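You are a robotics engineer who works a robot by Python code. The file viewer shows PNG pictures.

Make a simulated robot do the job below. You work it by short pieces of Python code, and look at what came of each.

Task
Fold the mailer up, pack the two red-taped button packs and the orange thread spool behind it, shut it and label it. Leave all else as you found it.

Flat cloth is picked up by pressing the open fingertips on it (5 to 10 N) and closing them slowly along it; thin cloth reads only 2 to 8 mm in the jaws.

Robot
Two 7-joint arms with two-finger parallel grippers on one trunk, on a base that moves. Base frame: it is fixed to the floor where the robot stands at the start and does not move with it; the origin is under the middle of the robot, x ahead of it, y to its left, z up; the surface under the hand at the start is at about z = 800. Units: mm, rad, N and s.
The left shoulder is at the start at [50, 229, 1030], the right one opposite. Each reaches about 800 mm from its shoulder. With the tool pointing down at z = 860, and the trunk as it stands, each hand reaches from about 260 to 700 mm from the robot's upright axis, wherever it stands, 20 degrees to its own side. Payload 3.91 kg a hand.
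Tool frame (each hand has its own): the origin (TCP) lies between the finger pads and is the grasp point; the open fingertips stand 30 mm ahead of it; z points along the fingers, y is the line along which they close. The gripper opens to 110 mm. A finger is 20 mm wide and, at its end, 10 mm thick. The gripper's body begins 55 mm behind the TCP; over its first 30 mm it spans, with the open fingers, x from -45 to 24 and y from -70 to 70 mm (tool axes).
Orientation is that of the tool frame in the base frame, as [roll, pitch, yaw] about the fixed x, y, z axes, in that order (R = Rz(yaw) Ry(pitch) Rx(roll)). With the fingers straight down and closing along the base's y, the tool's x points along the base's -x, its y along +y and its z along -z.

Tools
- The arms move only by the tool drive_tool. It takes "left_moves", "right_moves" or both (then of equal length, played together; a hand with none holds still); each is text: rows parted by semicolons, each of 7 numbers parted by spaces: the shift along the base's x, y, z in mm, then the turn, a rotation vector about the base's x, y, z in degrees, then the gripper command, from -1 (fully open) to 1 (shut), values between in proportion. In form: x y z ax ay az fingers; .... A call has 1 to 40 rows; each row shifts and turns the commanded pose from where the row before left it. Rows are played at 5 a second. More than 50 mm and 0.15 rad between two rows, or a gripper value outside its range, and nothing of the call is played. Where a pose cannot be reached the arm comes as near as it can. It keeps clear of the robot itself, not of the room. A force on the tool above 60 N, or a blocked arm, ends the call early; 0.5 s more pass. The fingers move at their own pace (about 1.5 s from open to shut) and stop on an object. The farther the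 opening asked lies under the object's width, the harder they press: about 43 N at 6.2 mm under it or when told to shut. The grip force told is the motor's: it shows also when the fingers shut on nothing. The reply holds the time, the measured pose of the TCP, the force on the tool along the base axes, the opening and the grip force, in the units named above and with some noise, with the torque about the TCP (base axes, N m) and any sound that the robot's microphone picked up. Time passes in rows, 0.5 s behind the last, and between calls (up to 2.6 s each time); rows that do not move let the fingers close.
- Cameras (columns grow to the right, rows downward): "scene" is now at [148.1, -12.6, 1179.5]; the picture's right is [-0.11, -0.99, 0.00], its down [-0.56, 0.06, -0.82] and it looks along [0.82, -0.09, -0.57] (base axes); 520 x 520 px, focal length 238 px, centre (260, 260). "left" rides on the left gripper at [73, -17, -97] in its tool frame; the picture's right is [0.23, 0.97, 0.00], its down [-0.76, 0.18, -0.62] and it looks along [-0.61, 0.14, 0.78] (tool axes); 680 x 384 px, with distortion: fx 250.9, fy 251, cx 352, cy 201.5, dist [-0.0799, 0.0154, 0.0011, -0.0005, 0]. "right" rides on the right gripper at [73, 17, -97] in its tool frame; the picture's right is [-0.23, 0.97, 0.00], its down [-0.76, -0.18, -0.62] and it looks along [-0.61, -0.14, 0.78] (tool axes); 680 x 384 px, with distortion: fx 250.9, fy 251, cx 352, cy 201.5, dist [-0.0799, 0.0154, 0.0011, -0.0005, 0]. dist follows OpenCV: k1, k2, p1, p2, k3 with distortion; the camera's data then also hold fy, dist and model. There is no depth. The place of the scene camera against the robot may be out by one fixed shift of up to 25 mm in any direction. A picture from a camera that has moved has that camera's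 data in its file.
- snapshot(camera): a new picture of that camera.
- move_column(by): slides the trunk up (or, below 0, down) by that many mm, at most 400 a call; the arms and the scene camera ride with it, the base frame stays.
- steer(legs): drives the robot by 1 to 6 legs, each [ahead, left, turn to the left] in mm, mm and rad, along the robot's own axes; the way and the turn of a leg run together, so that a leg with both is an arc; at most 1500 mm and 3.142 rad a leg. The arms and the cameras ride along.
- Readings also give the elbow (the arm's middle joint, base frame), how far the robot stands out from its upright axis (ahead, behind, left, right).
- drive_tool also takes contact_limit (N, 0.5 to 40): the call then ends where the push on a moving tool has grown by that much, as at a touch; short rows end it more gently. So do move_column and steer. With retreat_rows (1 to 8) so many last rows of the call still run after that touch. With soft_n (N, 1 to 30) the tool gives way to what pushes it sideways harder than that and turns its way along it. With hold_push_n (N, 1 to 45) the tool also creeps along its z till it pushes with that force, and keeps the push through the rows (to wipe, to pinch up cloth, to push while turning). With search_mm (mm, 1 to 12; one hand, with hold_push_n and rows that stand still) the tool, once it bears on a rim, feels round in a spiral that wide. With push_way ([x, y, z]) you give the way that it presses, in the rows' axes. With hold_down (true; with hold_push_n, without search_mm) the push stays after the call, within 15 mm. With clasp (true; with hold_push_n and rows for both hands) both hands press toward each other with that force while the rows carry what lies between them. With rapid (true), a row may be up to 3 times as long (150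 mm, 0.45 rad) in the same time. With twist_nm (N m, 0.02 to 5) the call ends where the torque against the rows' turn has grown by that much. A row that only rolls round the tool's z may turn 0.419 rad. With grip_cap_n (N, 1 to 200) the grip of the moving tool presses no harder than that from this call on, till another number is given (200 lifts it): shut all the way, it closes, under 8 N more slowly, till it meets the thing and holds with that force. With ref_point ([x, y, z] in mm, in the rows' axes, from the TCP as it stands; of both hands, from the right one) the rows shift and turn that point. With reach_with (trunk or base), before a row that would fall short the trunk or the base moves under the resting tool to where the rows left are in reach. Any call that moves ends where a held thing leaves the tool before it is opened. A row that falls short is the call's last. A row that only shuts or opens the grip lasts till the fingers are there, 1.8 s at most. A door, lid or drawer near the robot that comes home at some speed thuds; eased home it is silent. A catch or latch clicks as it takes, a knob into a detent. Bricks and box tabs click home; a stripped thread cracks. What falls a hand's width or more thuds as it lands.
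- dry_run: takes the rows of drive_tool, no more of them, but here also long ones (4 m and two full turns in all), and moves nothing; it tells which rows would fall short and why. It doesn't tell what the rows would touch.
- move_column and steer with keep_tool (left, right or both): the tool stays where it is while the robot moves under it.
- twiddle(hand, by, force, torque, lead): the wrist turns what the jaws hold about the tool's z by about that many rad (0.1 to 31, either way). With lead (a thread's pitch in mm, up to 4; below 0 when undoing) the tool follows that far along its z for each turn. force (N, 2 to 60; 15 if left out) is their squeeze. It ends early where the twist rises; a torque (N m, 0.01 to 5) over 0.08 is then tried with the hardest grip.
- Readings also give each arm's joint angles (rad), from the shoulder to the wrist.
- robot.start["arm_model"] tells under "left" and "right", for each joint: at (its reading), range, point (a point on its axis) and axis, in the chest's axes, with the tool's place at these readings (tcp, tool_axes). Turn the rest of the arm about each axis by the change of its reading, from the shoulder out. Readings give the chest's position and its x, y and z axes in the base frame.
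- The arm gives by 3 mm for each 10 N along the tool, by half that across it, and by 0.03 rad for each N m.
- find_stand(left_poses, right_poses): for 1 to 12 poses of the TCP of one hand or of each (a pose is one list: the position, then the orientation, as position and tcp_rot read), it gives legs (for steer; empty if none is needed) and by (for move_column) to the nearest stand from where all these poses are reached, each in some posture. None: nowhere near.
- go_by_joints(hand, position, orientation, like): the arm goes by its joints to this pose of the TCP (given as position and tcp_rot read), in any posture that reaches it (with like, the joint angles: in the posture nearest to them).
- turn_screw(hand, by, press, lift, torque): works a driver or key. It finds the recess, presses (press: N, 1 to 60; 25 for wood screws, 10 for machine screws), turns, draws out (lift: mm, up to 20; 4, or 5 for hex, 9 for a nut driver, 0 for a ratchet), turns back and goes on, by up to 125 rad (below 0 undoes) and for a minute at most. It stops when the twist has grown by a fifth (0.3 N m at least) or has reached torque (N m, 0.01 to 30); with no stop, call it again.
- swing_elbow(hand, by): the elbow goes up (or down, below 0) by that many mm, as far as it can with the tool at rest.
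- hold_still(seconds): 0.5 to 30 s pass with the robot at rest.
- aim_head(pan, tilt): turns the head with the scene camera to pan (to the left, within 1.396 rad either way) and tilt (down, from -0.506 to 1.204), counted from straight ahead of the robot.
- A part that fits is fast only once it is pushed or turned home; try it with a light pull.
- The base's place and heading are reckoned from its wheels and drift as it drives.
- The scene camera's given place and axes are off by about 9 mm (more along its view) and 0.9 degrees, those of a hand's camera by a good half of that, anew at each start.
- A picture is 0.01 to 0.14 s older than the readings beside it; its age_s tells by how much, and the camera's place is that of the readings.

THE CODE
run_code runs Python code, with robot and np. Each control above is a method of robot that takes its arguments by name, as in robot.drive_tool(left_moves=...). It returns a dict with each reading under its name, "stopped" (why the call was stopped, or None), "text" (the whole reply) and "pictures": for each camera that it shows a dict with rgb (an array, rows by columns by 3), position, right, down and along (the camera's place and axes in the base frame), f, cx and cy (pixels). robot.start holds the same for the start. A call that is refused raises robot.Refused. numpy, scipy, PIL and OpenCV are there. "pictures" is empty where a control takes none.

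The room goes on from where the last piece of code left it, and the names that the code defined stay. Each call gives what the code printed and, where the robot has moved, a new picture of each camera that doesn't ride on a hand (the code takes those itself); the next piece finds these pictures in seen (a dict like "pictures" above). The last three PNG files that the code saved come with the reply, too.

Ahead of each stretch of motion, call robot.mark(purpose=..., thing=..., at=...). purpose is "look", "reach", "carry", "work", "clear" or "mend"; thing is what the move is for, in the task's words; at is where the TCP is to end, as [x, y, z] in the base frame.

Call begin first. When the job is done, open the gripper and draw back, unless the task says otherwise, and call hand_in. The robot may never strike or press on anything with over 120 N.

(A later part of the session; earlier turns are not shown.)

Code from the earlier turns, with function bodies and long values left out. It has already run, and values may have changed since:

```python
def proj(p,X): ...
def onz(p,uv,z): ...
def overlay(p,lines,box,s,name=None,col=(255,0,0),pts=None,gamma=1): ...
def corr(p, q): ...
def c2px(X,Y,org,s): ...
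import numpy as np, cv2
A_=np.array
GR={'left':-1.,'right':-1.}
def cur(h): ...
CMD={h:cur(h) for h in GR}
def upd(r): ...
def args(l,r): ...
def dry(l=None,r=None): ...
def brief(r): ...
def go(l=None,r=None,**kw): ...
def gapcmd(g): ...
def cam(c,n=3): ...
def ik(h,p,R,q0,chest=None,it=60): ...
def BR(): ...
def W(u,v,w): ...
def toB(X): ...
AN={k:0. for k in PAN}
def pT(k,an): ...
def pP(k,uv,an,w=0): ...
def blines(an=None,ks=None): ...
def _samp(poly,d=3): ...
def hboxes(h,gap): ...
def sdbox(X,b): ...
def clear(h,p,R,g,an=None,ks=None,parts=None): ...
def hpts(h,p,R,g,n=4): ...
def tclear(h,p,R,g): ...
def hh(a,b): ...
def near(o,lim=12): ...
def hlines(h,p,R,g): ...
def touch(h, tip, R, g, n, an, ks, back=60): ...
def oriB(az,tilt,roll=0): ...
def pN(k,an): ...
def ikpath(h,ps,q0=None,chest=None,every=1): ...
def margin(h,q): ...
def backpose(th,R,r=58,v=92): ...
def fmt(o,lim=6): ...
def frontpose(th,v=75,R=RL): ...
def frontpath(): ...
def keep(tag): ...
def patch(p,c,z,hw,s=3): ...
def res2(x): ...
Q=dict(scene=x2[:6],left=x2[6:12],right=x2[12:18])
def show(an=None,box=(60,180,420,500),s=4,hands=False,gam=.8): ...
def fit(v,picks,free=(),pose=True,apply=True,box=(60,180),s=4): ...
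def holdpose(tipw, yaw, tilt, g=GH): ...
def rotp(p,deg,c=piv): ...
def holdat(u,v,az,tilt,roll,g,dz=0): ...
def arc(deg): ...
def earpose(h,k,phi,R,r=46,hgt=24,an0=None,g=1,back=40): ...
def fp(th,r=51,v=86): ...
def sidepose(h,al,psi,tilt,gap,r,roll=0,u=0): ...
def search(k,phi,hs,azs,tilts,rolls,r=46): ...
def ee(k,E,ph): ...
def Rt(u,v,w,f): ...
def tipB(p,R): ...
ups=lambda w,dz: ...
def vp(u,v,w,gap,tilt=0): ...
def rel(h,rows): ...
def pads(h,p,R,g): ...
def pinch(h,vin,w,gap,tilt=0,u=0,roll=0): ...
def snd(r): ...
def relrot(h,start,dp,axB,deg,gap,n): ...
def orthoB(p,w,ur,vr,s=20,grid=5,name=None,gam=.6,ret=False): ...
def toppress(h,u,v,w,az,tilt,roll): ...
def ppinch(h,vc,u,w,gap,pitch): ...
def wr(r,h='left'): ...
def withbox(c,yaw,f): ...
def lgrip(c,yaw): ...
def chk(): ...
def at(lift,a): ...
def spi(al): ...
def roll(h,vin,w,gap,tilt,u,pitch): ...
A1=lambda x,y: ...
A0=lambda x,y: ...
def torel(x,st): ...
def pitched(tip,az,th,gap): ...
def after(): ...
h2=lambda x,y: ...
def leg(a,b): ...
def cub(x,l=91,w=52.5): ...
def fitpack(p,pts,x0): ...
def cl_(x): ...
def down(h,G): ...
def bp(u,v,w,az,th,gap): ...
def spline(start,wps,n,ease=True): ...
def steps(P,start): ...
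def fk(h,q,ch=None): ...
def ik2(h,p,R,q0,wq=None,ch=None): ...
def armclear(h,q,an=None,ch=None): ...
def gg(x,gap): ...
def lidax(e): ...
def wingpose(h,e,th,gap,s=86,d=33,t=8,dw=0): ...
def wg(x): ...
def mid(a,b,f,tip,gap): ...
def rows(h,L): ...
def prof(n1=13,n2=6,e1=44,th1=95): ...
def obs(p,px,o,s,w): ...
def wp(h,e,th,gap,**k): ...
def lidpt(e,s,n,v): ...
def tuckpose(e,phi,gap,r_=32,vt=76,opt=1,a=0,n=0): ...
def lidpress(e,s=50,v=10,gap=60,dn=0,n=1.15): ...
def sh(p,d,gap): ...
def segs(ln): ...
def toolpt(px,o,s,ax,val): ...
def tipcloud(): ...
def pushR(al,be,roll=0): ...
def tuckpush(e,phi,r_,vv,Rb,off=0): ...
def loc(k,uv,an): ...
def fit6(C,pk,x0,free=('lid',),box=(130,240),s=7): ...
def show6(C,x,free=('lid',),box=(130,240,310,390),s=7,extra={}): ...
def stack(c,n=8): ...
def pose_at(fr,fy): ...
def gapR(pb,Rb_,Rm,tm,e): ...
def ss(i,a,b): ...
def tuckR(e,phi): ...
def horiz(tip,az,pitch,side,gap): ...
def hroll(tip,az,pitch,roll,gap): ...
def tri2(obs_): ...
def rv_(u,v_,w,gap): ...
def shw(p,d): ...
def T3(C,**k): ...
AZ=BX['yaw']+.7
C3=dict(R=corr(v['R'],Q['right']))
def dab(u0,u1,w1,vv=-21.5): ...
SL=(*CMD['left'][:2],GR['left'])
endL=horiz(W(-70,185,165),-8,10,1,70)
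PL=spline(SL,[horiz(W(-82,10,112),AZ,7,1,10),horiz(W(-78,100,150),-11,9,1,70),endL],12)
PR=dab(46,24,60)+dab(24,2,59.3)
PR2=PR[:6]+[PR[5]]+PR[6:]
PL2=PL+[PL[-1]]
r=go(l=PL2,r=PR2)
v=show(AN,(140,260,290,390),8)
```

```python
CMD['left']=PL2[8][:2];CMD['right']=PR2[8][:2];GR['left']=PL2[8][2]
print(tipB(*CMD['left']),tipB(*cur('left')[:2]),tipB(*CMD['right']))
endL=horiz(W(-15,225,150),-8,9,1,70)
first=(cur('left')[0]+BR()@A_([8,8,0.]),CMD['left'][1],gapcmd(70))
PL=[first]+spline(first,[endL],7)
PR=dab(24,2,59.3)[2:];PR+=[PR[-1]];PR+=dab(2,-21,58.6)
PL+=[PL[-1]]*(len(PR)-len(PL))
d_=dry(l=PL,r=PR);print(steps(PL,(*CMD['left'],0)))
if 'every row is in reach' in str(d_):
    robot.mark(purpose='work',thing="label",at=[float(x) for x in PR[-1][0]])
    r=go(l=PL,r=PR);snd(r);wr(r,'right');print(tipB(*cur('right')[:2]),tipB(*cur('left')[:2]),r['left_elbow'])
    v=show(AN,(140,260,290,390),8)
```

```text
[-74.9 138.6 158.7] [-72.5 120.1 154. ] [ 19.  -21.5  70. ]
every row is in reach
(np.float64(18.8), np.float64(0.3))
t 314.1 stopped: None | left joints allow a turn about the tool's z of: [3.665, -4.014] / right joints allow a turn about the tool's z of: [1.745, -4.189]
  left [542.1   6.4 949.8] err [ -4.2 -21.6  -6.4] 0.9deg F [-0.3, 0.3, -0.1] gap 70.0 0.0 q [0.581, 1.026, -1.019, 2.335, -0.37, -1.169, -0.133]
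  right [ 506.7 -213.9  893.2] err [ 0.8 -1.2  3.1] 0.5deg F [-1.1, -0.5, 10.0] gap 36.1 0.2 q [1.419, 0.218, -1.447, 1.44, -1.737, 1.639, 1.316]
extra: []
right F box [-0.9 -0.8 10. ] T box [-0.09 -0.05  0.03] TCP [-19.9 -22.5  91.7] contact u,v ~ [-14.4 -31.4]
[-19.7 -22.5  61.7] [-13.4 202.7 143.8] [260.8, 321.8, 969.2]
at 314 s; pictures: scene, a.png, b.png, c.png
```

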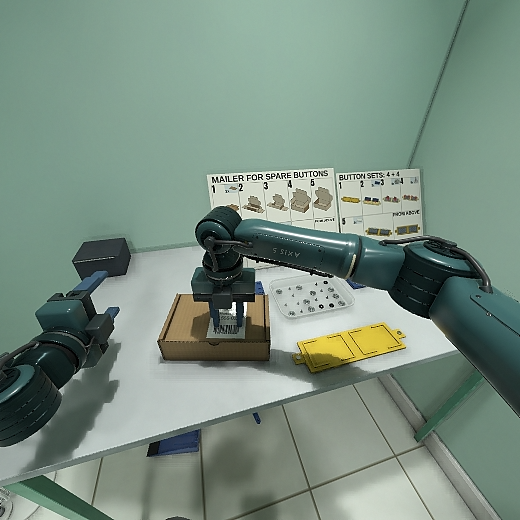

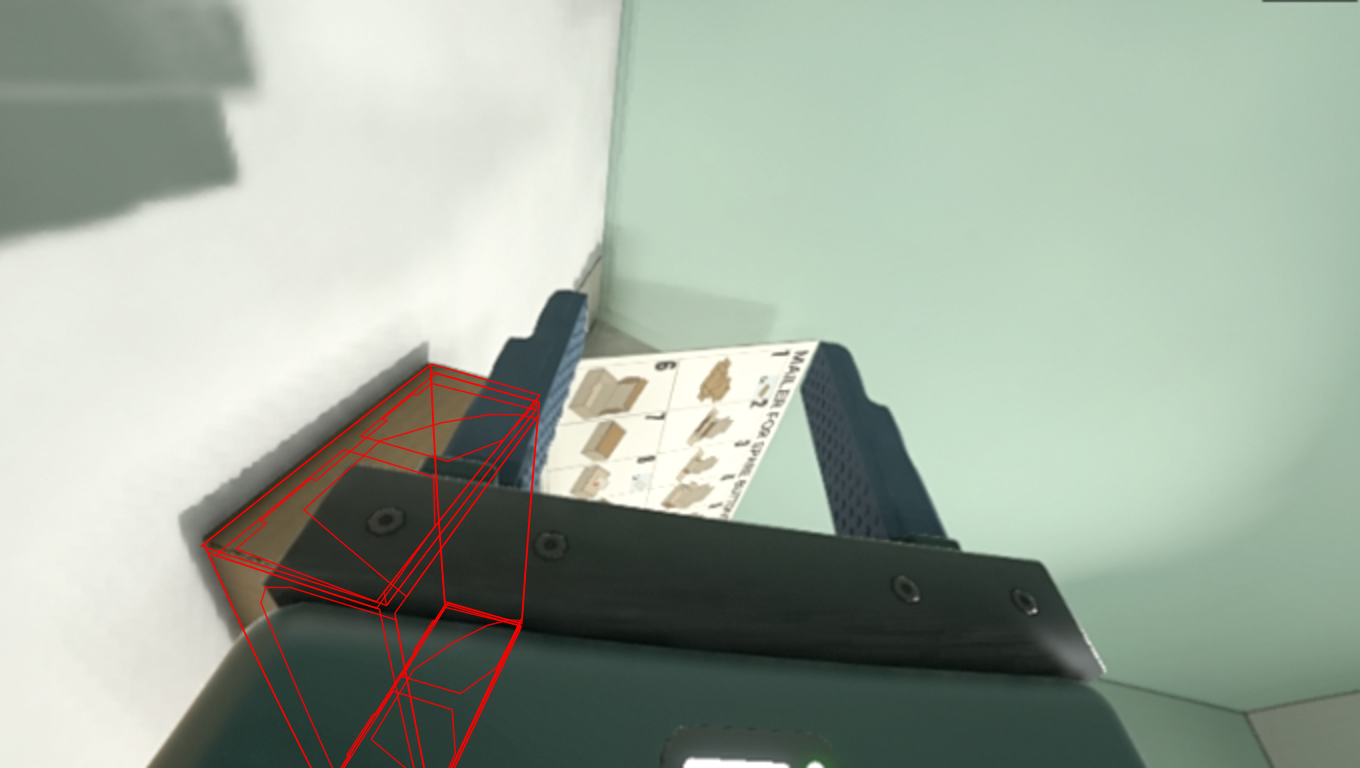

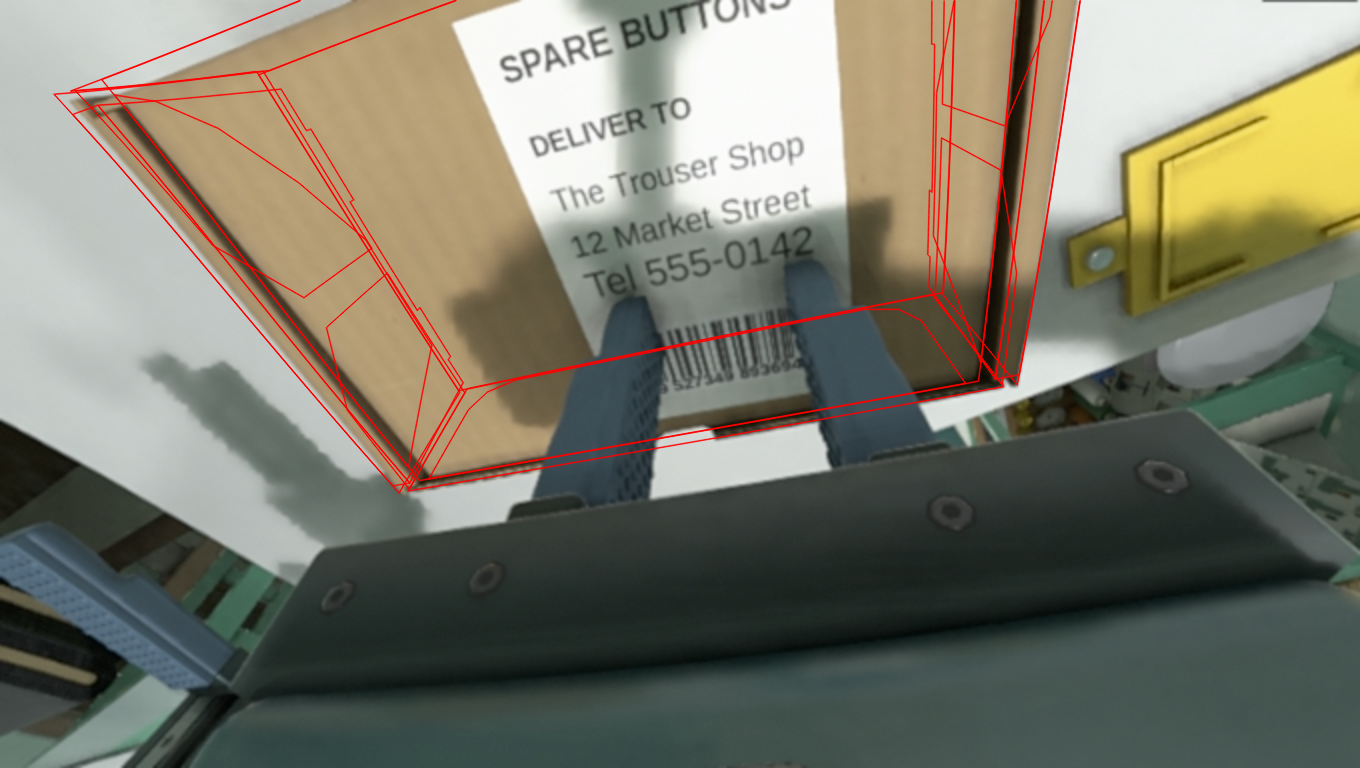

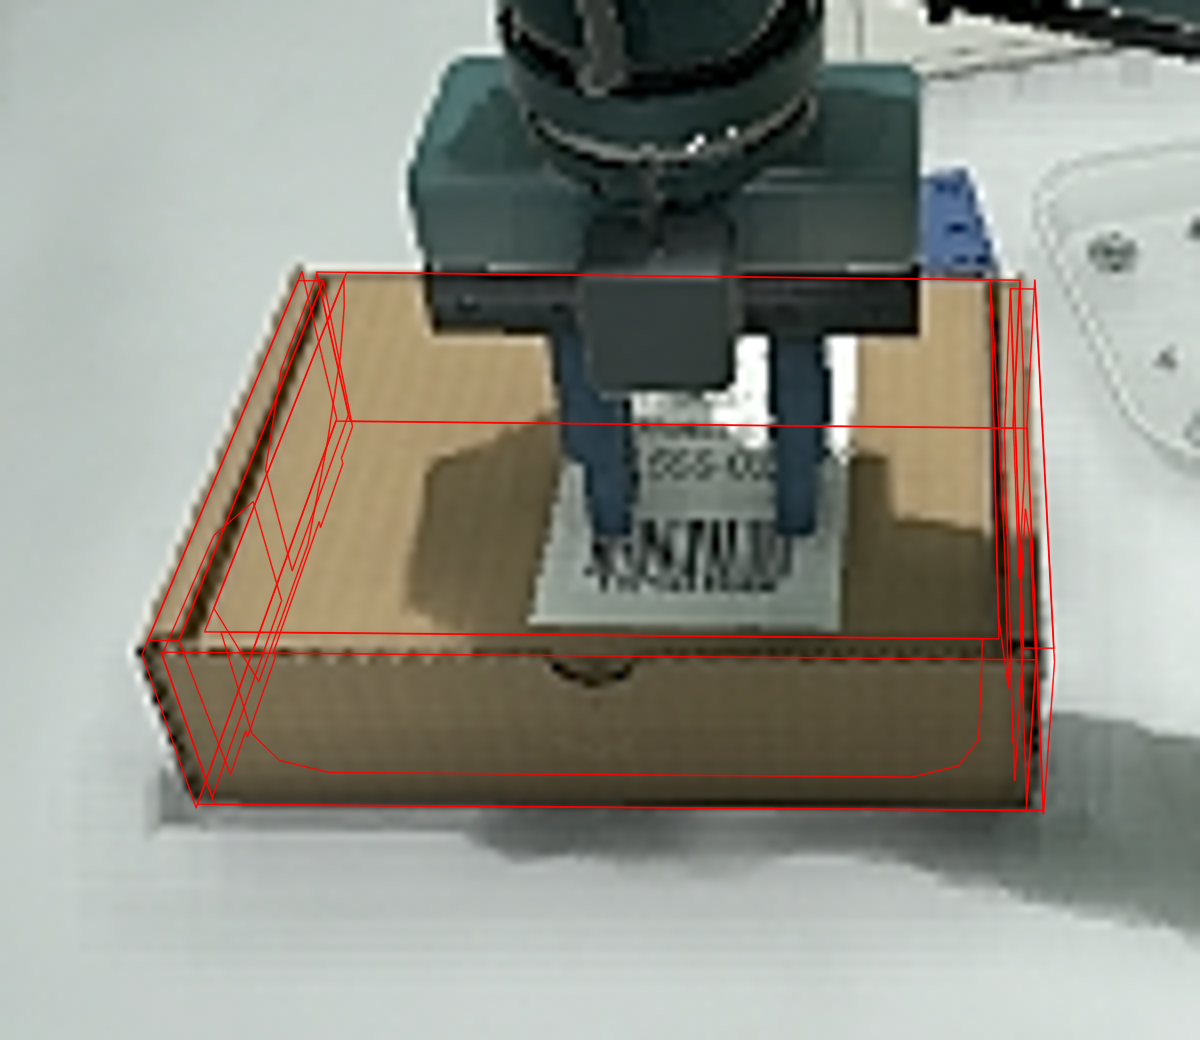

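```python
CMD['left']=cur('left')[:2]
PR=[rv_(-21,-21.5,64,36),rv_(-26,-21.5,68,36),rv_(-43,-21.5,68,36),rv_(-46,-21.5,64,36),rv_(-46,-21.5,59.3,36),rv_(-46,-21.5,57.8,36)]
out=[rv_(-46,-21.5,64,36),rv_(-46,-22,76,36)];out+=spline(out[-1],[rv_(-44,-45,125,70),rv_(-30,-150,185,70)],8)
d_=dry(r=PR+out)
if 'every row is in reach' in str(d_):
    robot.mark(purpose='work',thing="label",at=[float(x) for x in PR[-1][0]])
    r=go(r=PR);snd(r);wr(r,'right');print(tipB(*cur('right')[:2]))
    if r['stopped'] is None:
        robot.mark(purpose='clear',thing="mailer",at=[float(x) for x in out[-1][0]])
        r=go(r=out);snd(r)
    v=keep('x')
    overlay(corr(v['L'],Q['left']),[],(0,0,680,384),2,'a.png',gamma=.8)
    overlay(corr(v['R'],Q['right']),[],(0,0,680,384),2,'b.png',gamma=.8)
    overlay(corr(v['S'],Q['scene']),[],(140,260,290,390),8,'c.png',gamma=.8)
```

```text
every row is in reach
t 315.5 stopped: None | right joints allow a turn about the tool's z of: [1.745, -4.363]
  left [542.2   6.2 949.9] err [ 0.1 -0.2  0.1] 0.0deg F [0.3, -0.1, 0.1] gap 70.0 0.0 q [0.581, 1.026, -1.019, 2.335, -0.37, -1.169, -0.134]
  right [ 482.8 -207.3  893.1] err [ 1.  -1.1  3.8] 0.5deg F [-0.8, -3.7, 7.1] gap 36.0 0.1 q [1.408, 0.237, -1.449, 1.541, -1.737, 1.648, 1.398]
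extra: []
right F box [ 0.2 -3.8  7.1] T box [-0.11 -0.08 -0.02] TCP [-44.7 -22.3  91.6] contact u,v ~ [-33.2 -38.2]
[-44.5 -22.3  61.6]
t 318.0 stopped: None | right joints allow a turn about the tool's z of: [1.745, -4.189]
  left [542.3   6.8 949.4] err [ 0.2  0.4 -0.4] 0.1deg F [-0.8, 0.3, -0.3] gap 70.0 0.0 q [0.593, 1.031, -1.031, 2.337, -0.368, -1.173, -0.127]
  right [ 466.8 -337.5 1015.1] err [ 2.9 -3.1 -1.4] 0.2deg F [0.1, 0.2, 0.8] gap 70.1 0.0 q [1.676, 0.602, -1.407, 1.71, -1.456, 1.778, 1.236]
extra: []
at 318 s; pictures: scene, a.png, b.png, c.png
```

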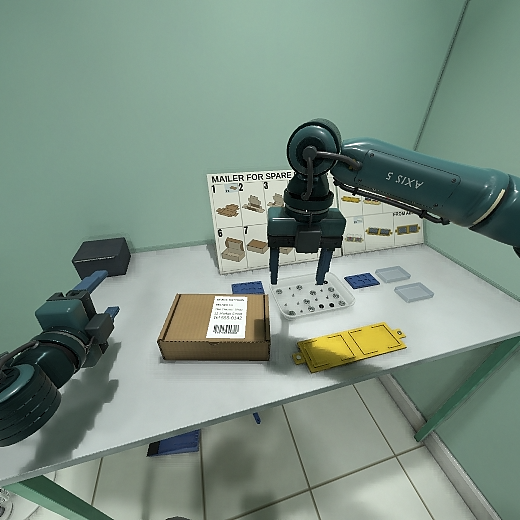

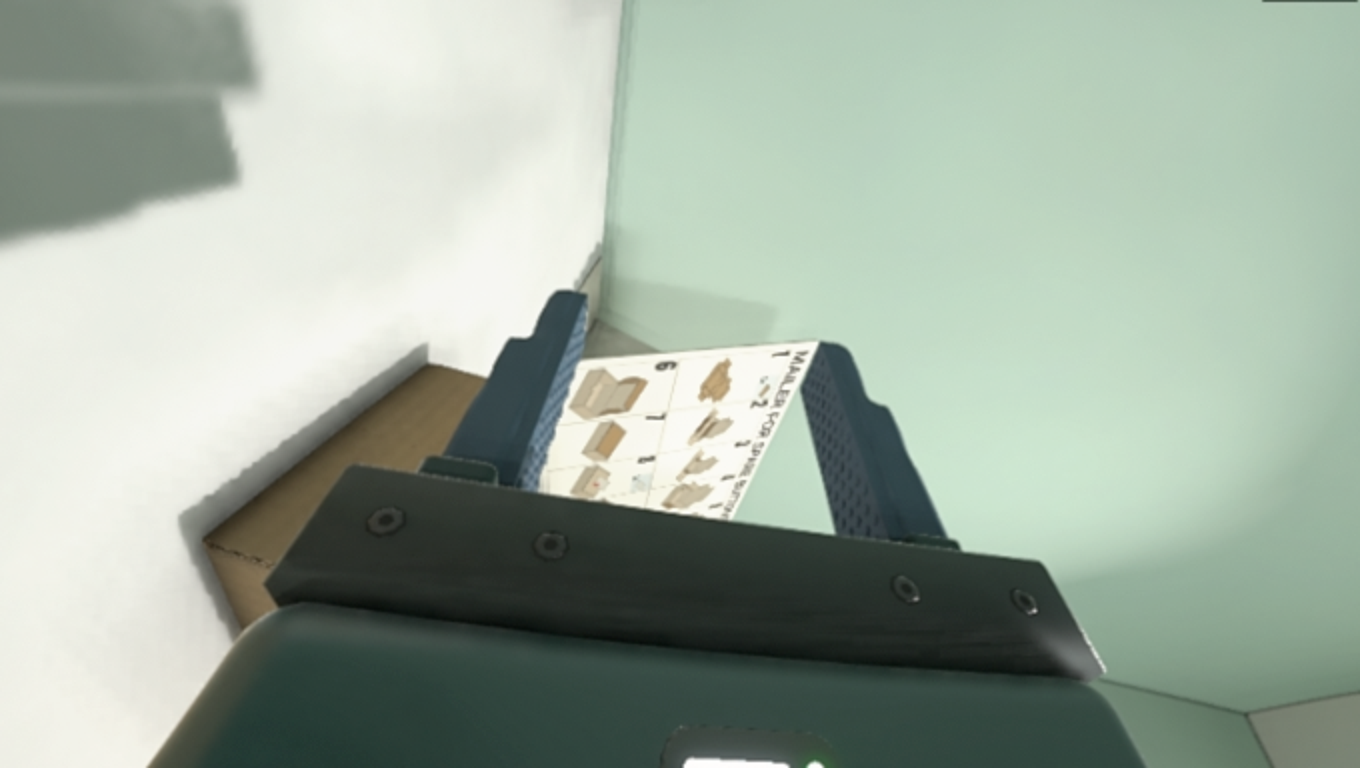

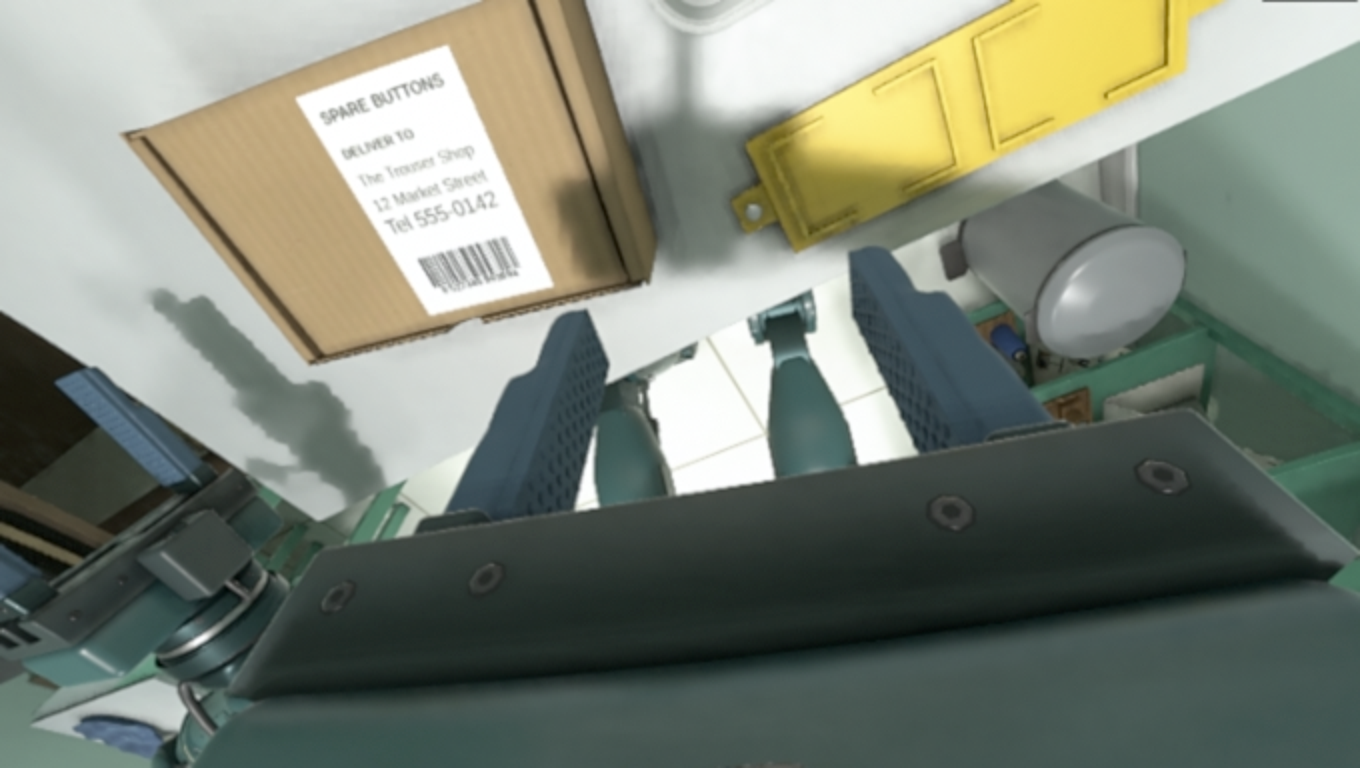

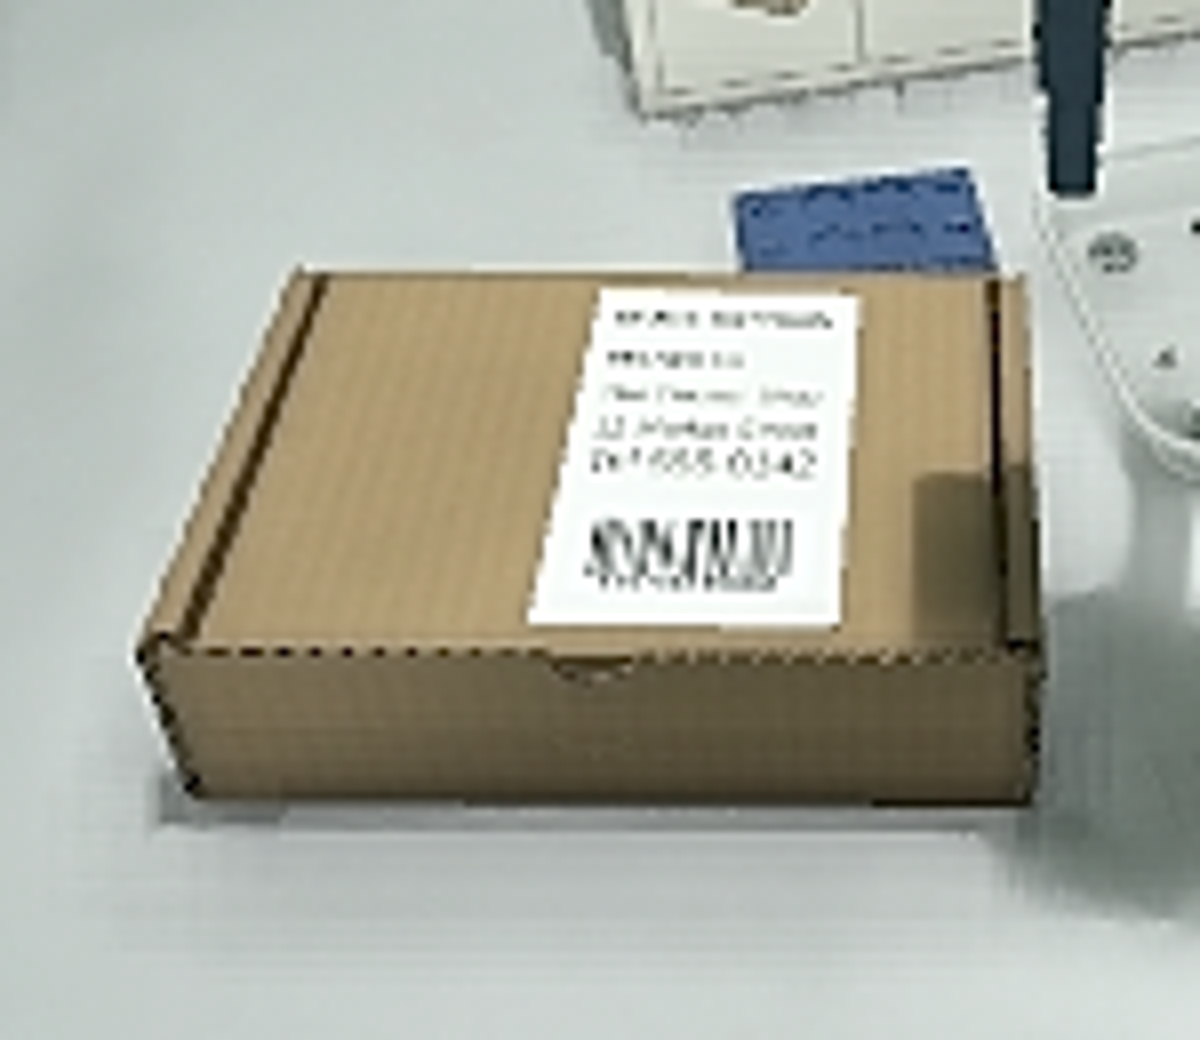

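```python
Ra=v['R']['rgb'].astype(float)
r=robot.hold_still(seconds=6);upd(r);snd(r)
v=keep('x')
print('change in the box area of the right picture',np.abs(cv2.blur(v['R']['rgb'].astype(float)-Ra,(5,5))[0:185,60:330]).max().round(1))
def top(p_,z=808):
    xs=np.arange(1000,340,-1.);ys=np.arange(220,-760,-1.);X,Y=np.meshgrid(xs,ys,indexing='ij')
    uv=proj(p_,np.c_[X.ravel(),Y.ravel(),np.full(X.size,z)]).astype(np.float32).reshape(*X.shape,2)
    return cv2.remap(p_['rgb'],uv[...,0],uv[...,1],cv2.INTER_CUBIC)
from PIL import Image
Image.fromarray(np.vstack([top(corr(robot.start['pictures']['scene'],Q['scene'])),top(corr(v['S'],Q['scene']))])).save('a.png')
overlay(corr(v['R'],Q['right']),[],(40,0,350,200),4,'b.png',gamma=1.0)
```

```text
extra: []
change in the box area of the right picture 21.3
at 324 s; pictures: scene, a.png, b.png
```

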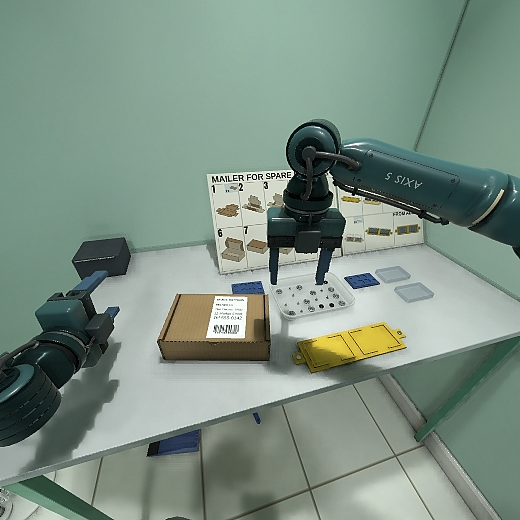

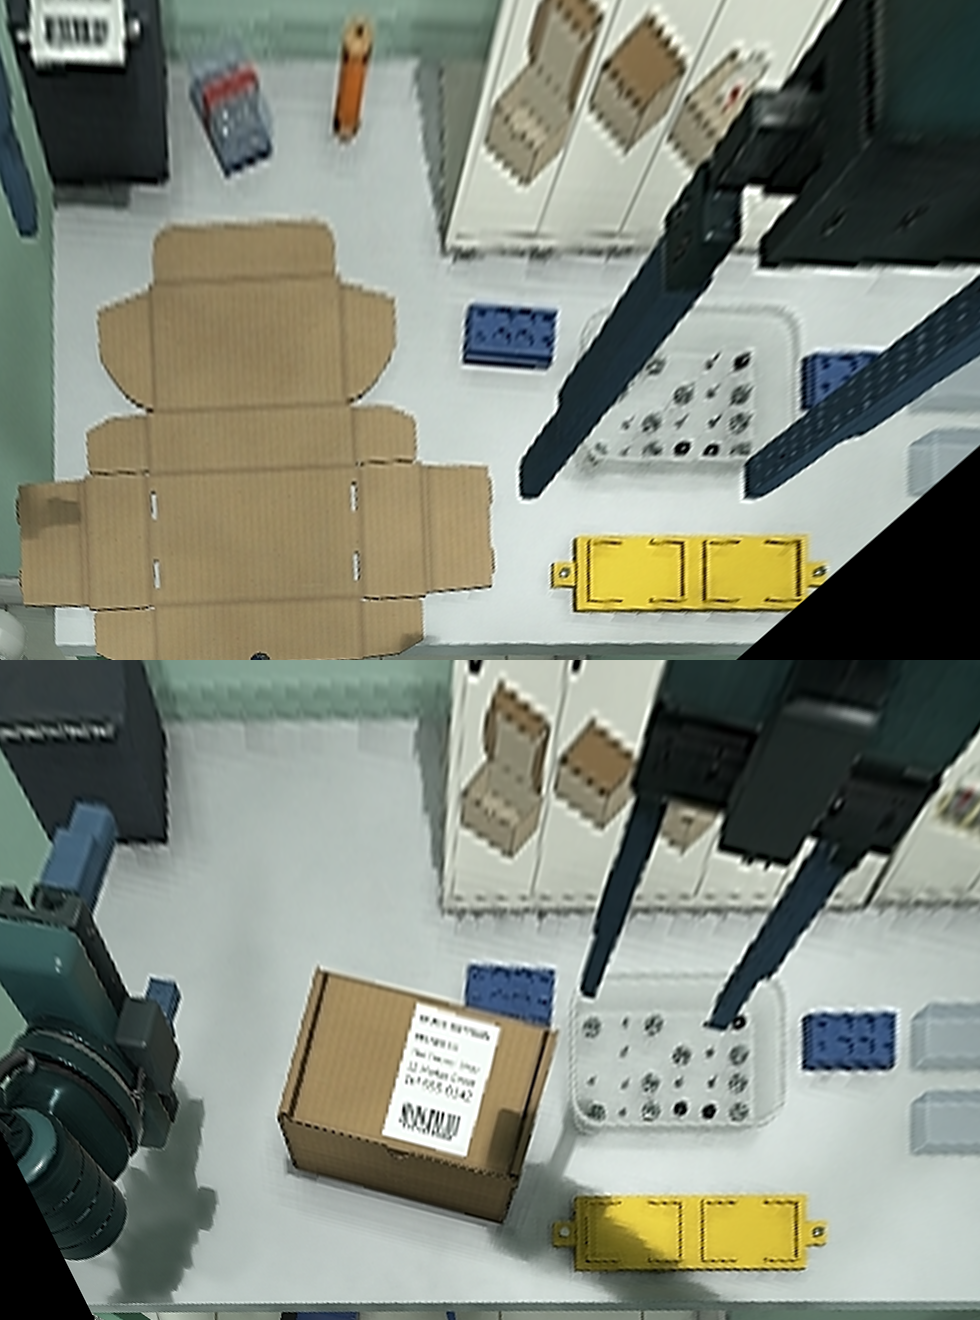

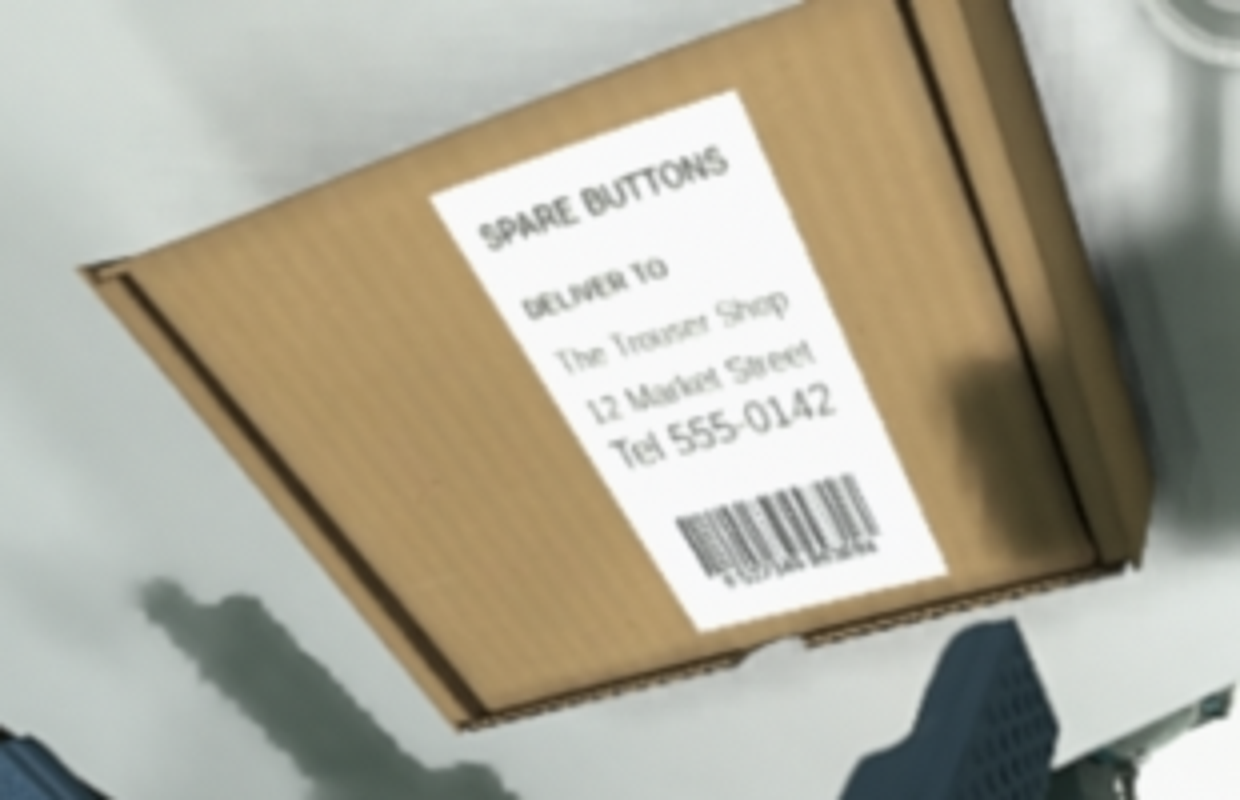

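Request:
hand_in()

```text
Handed in.
```

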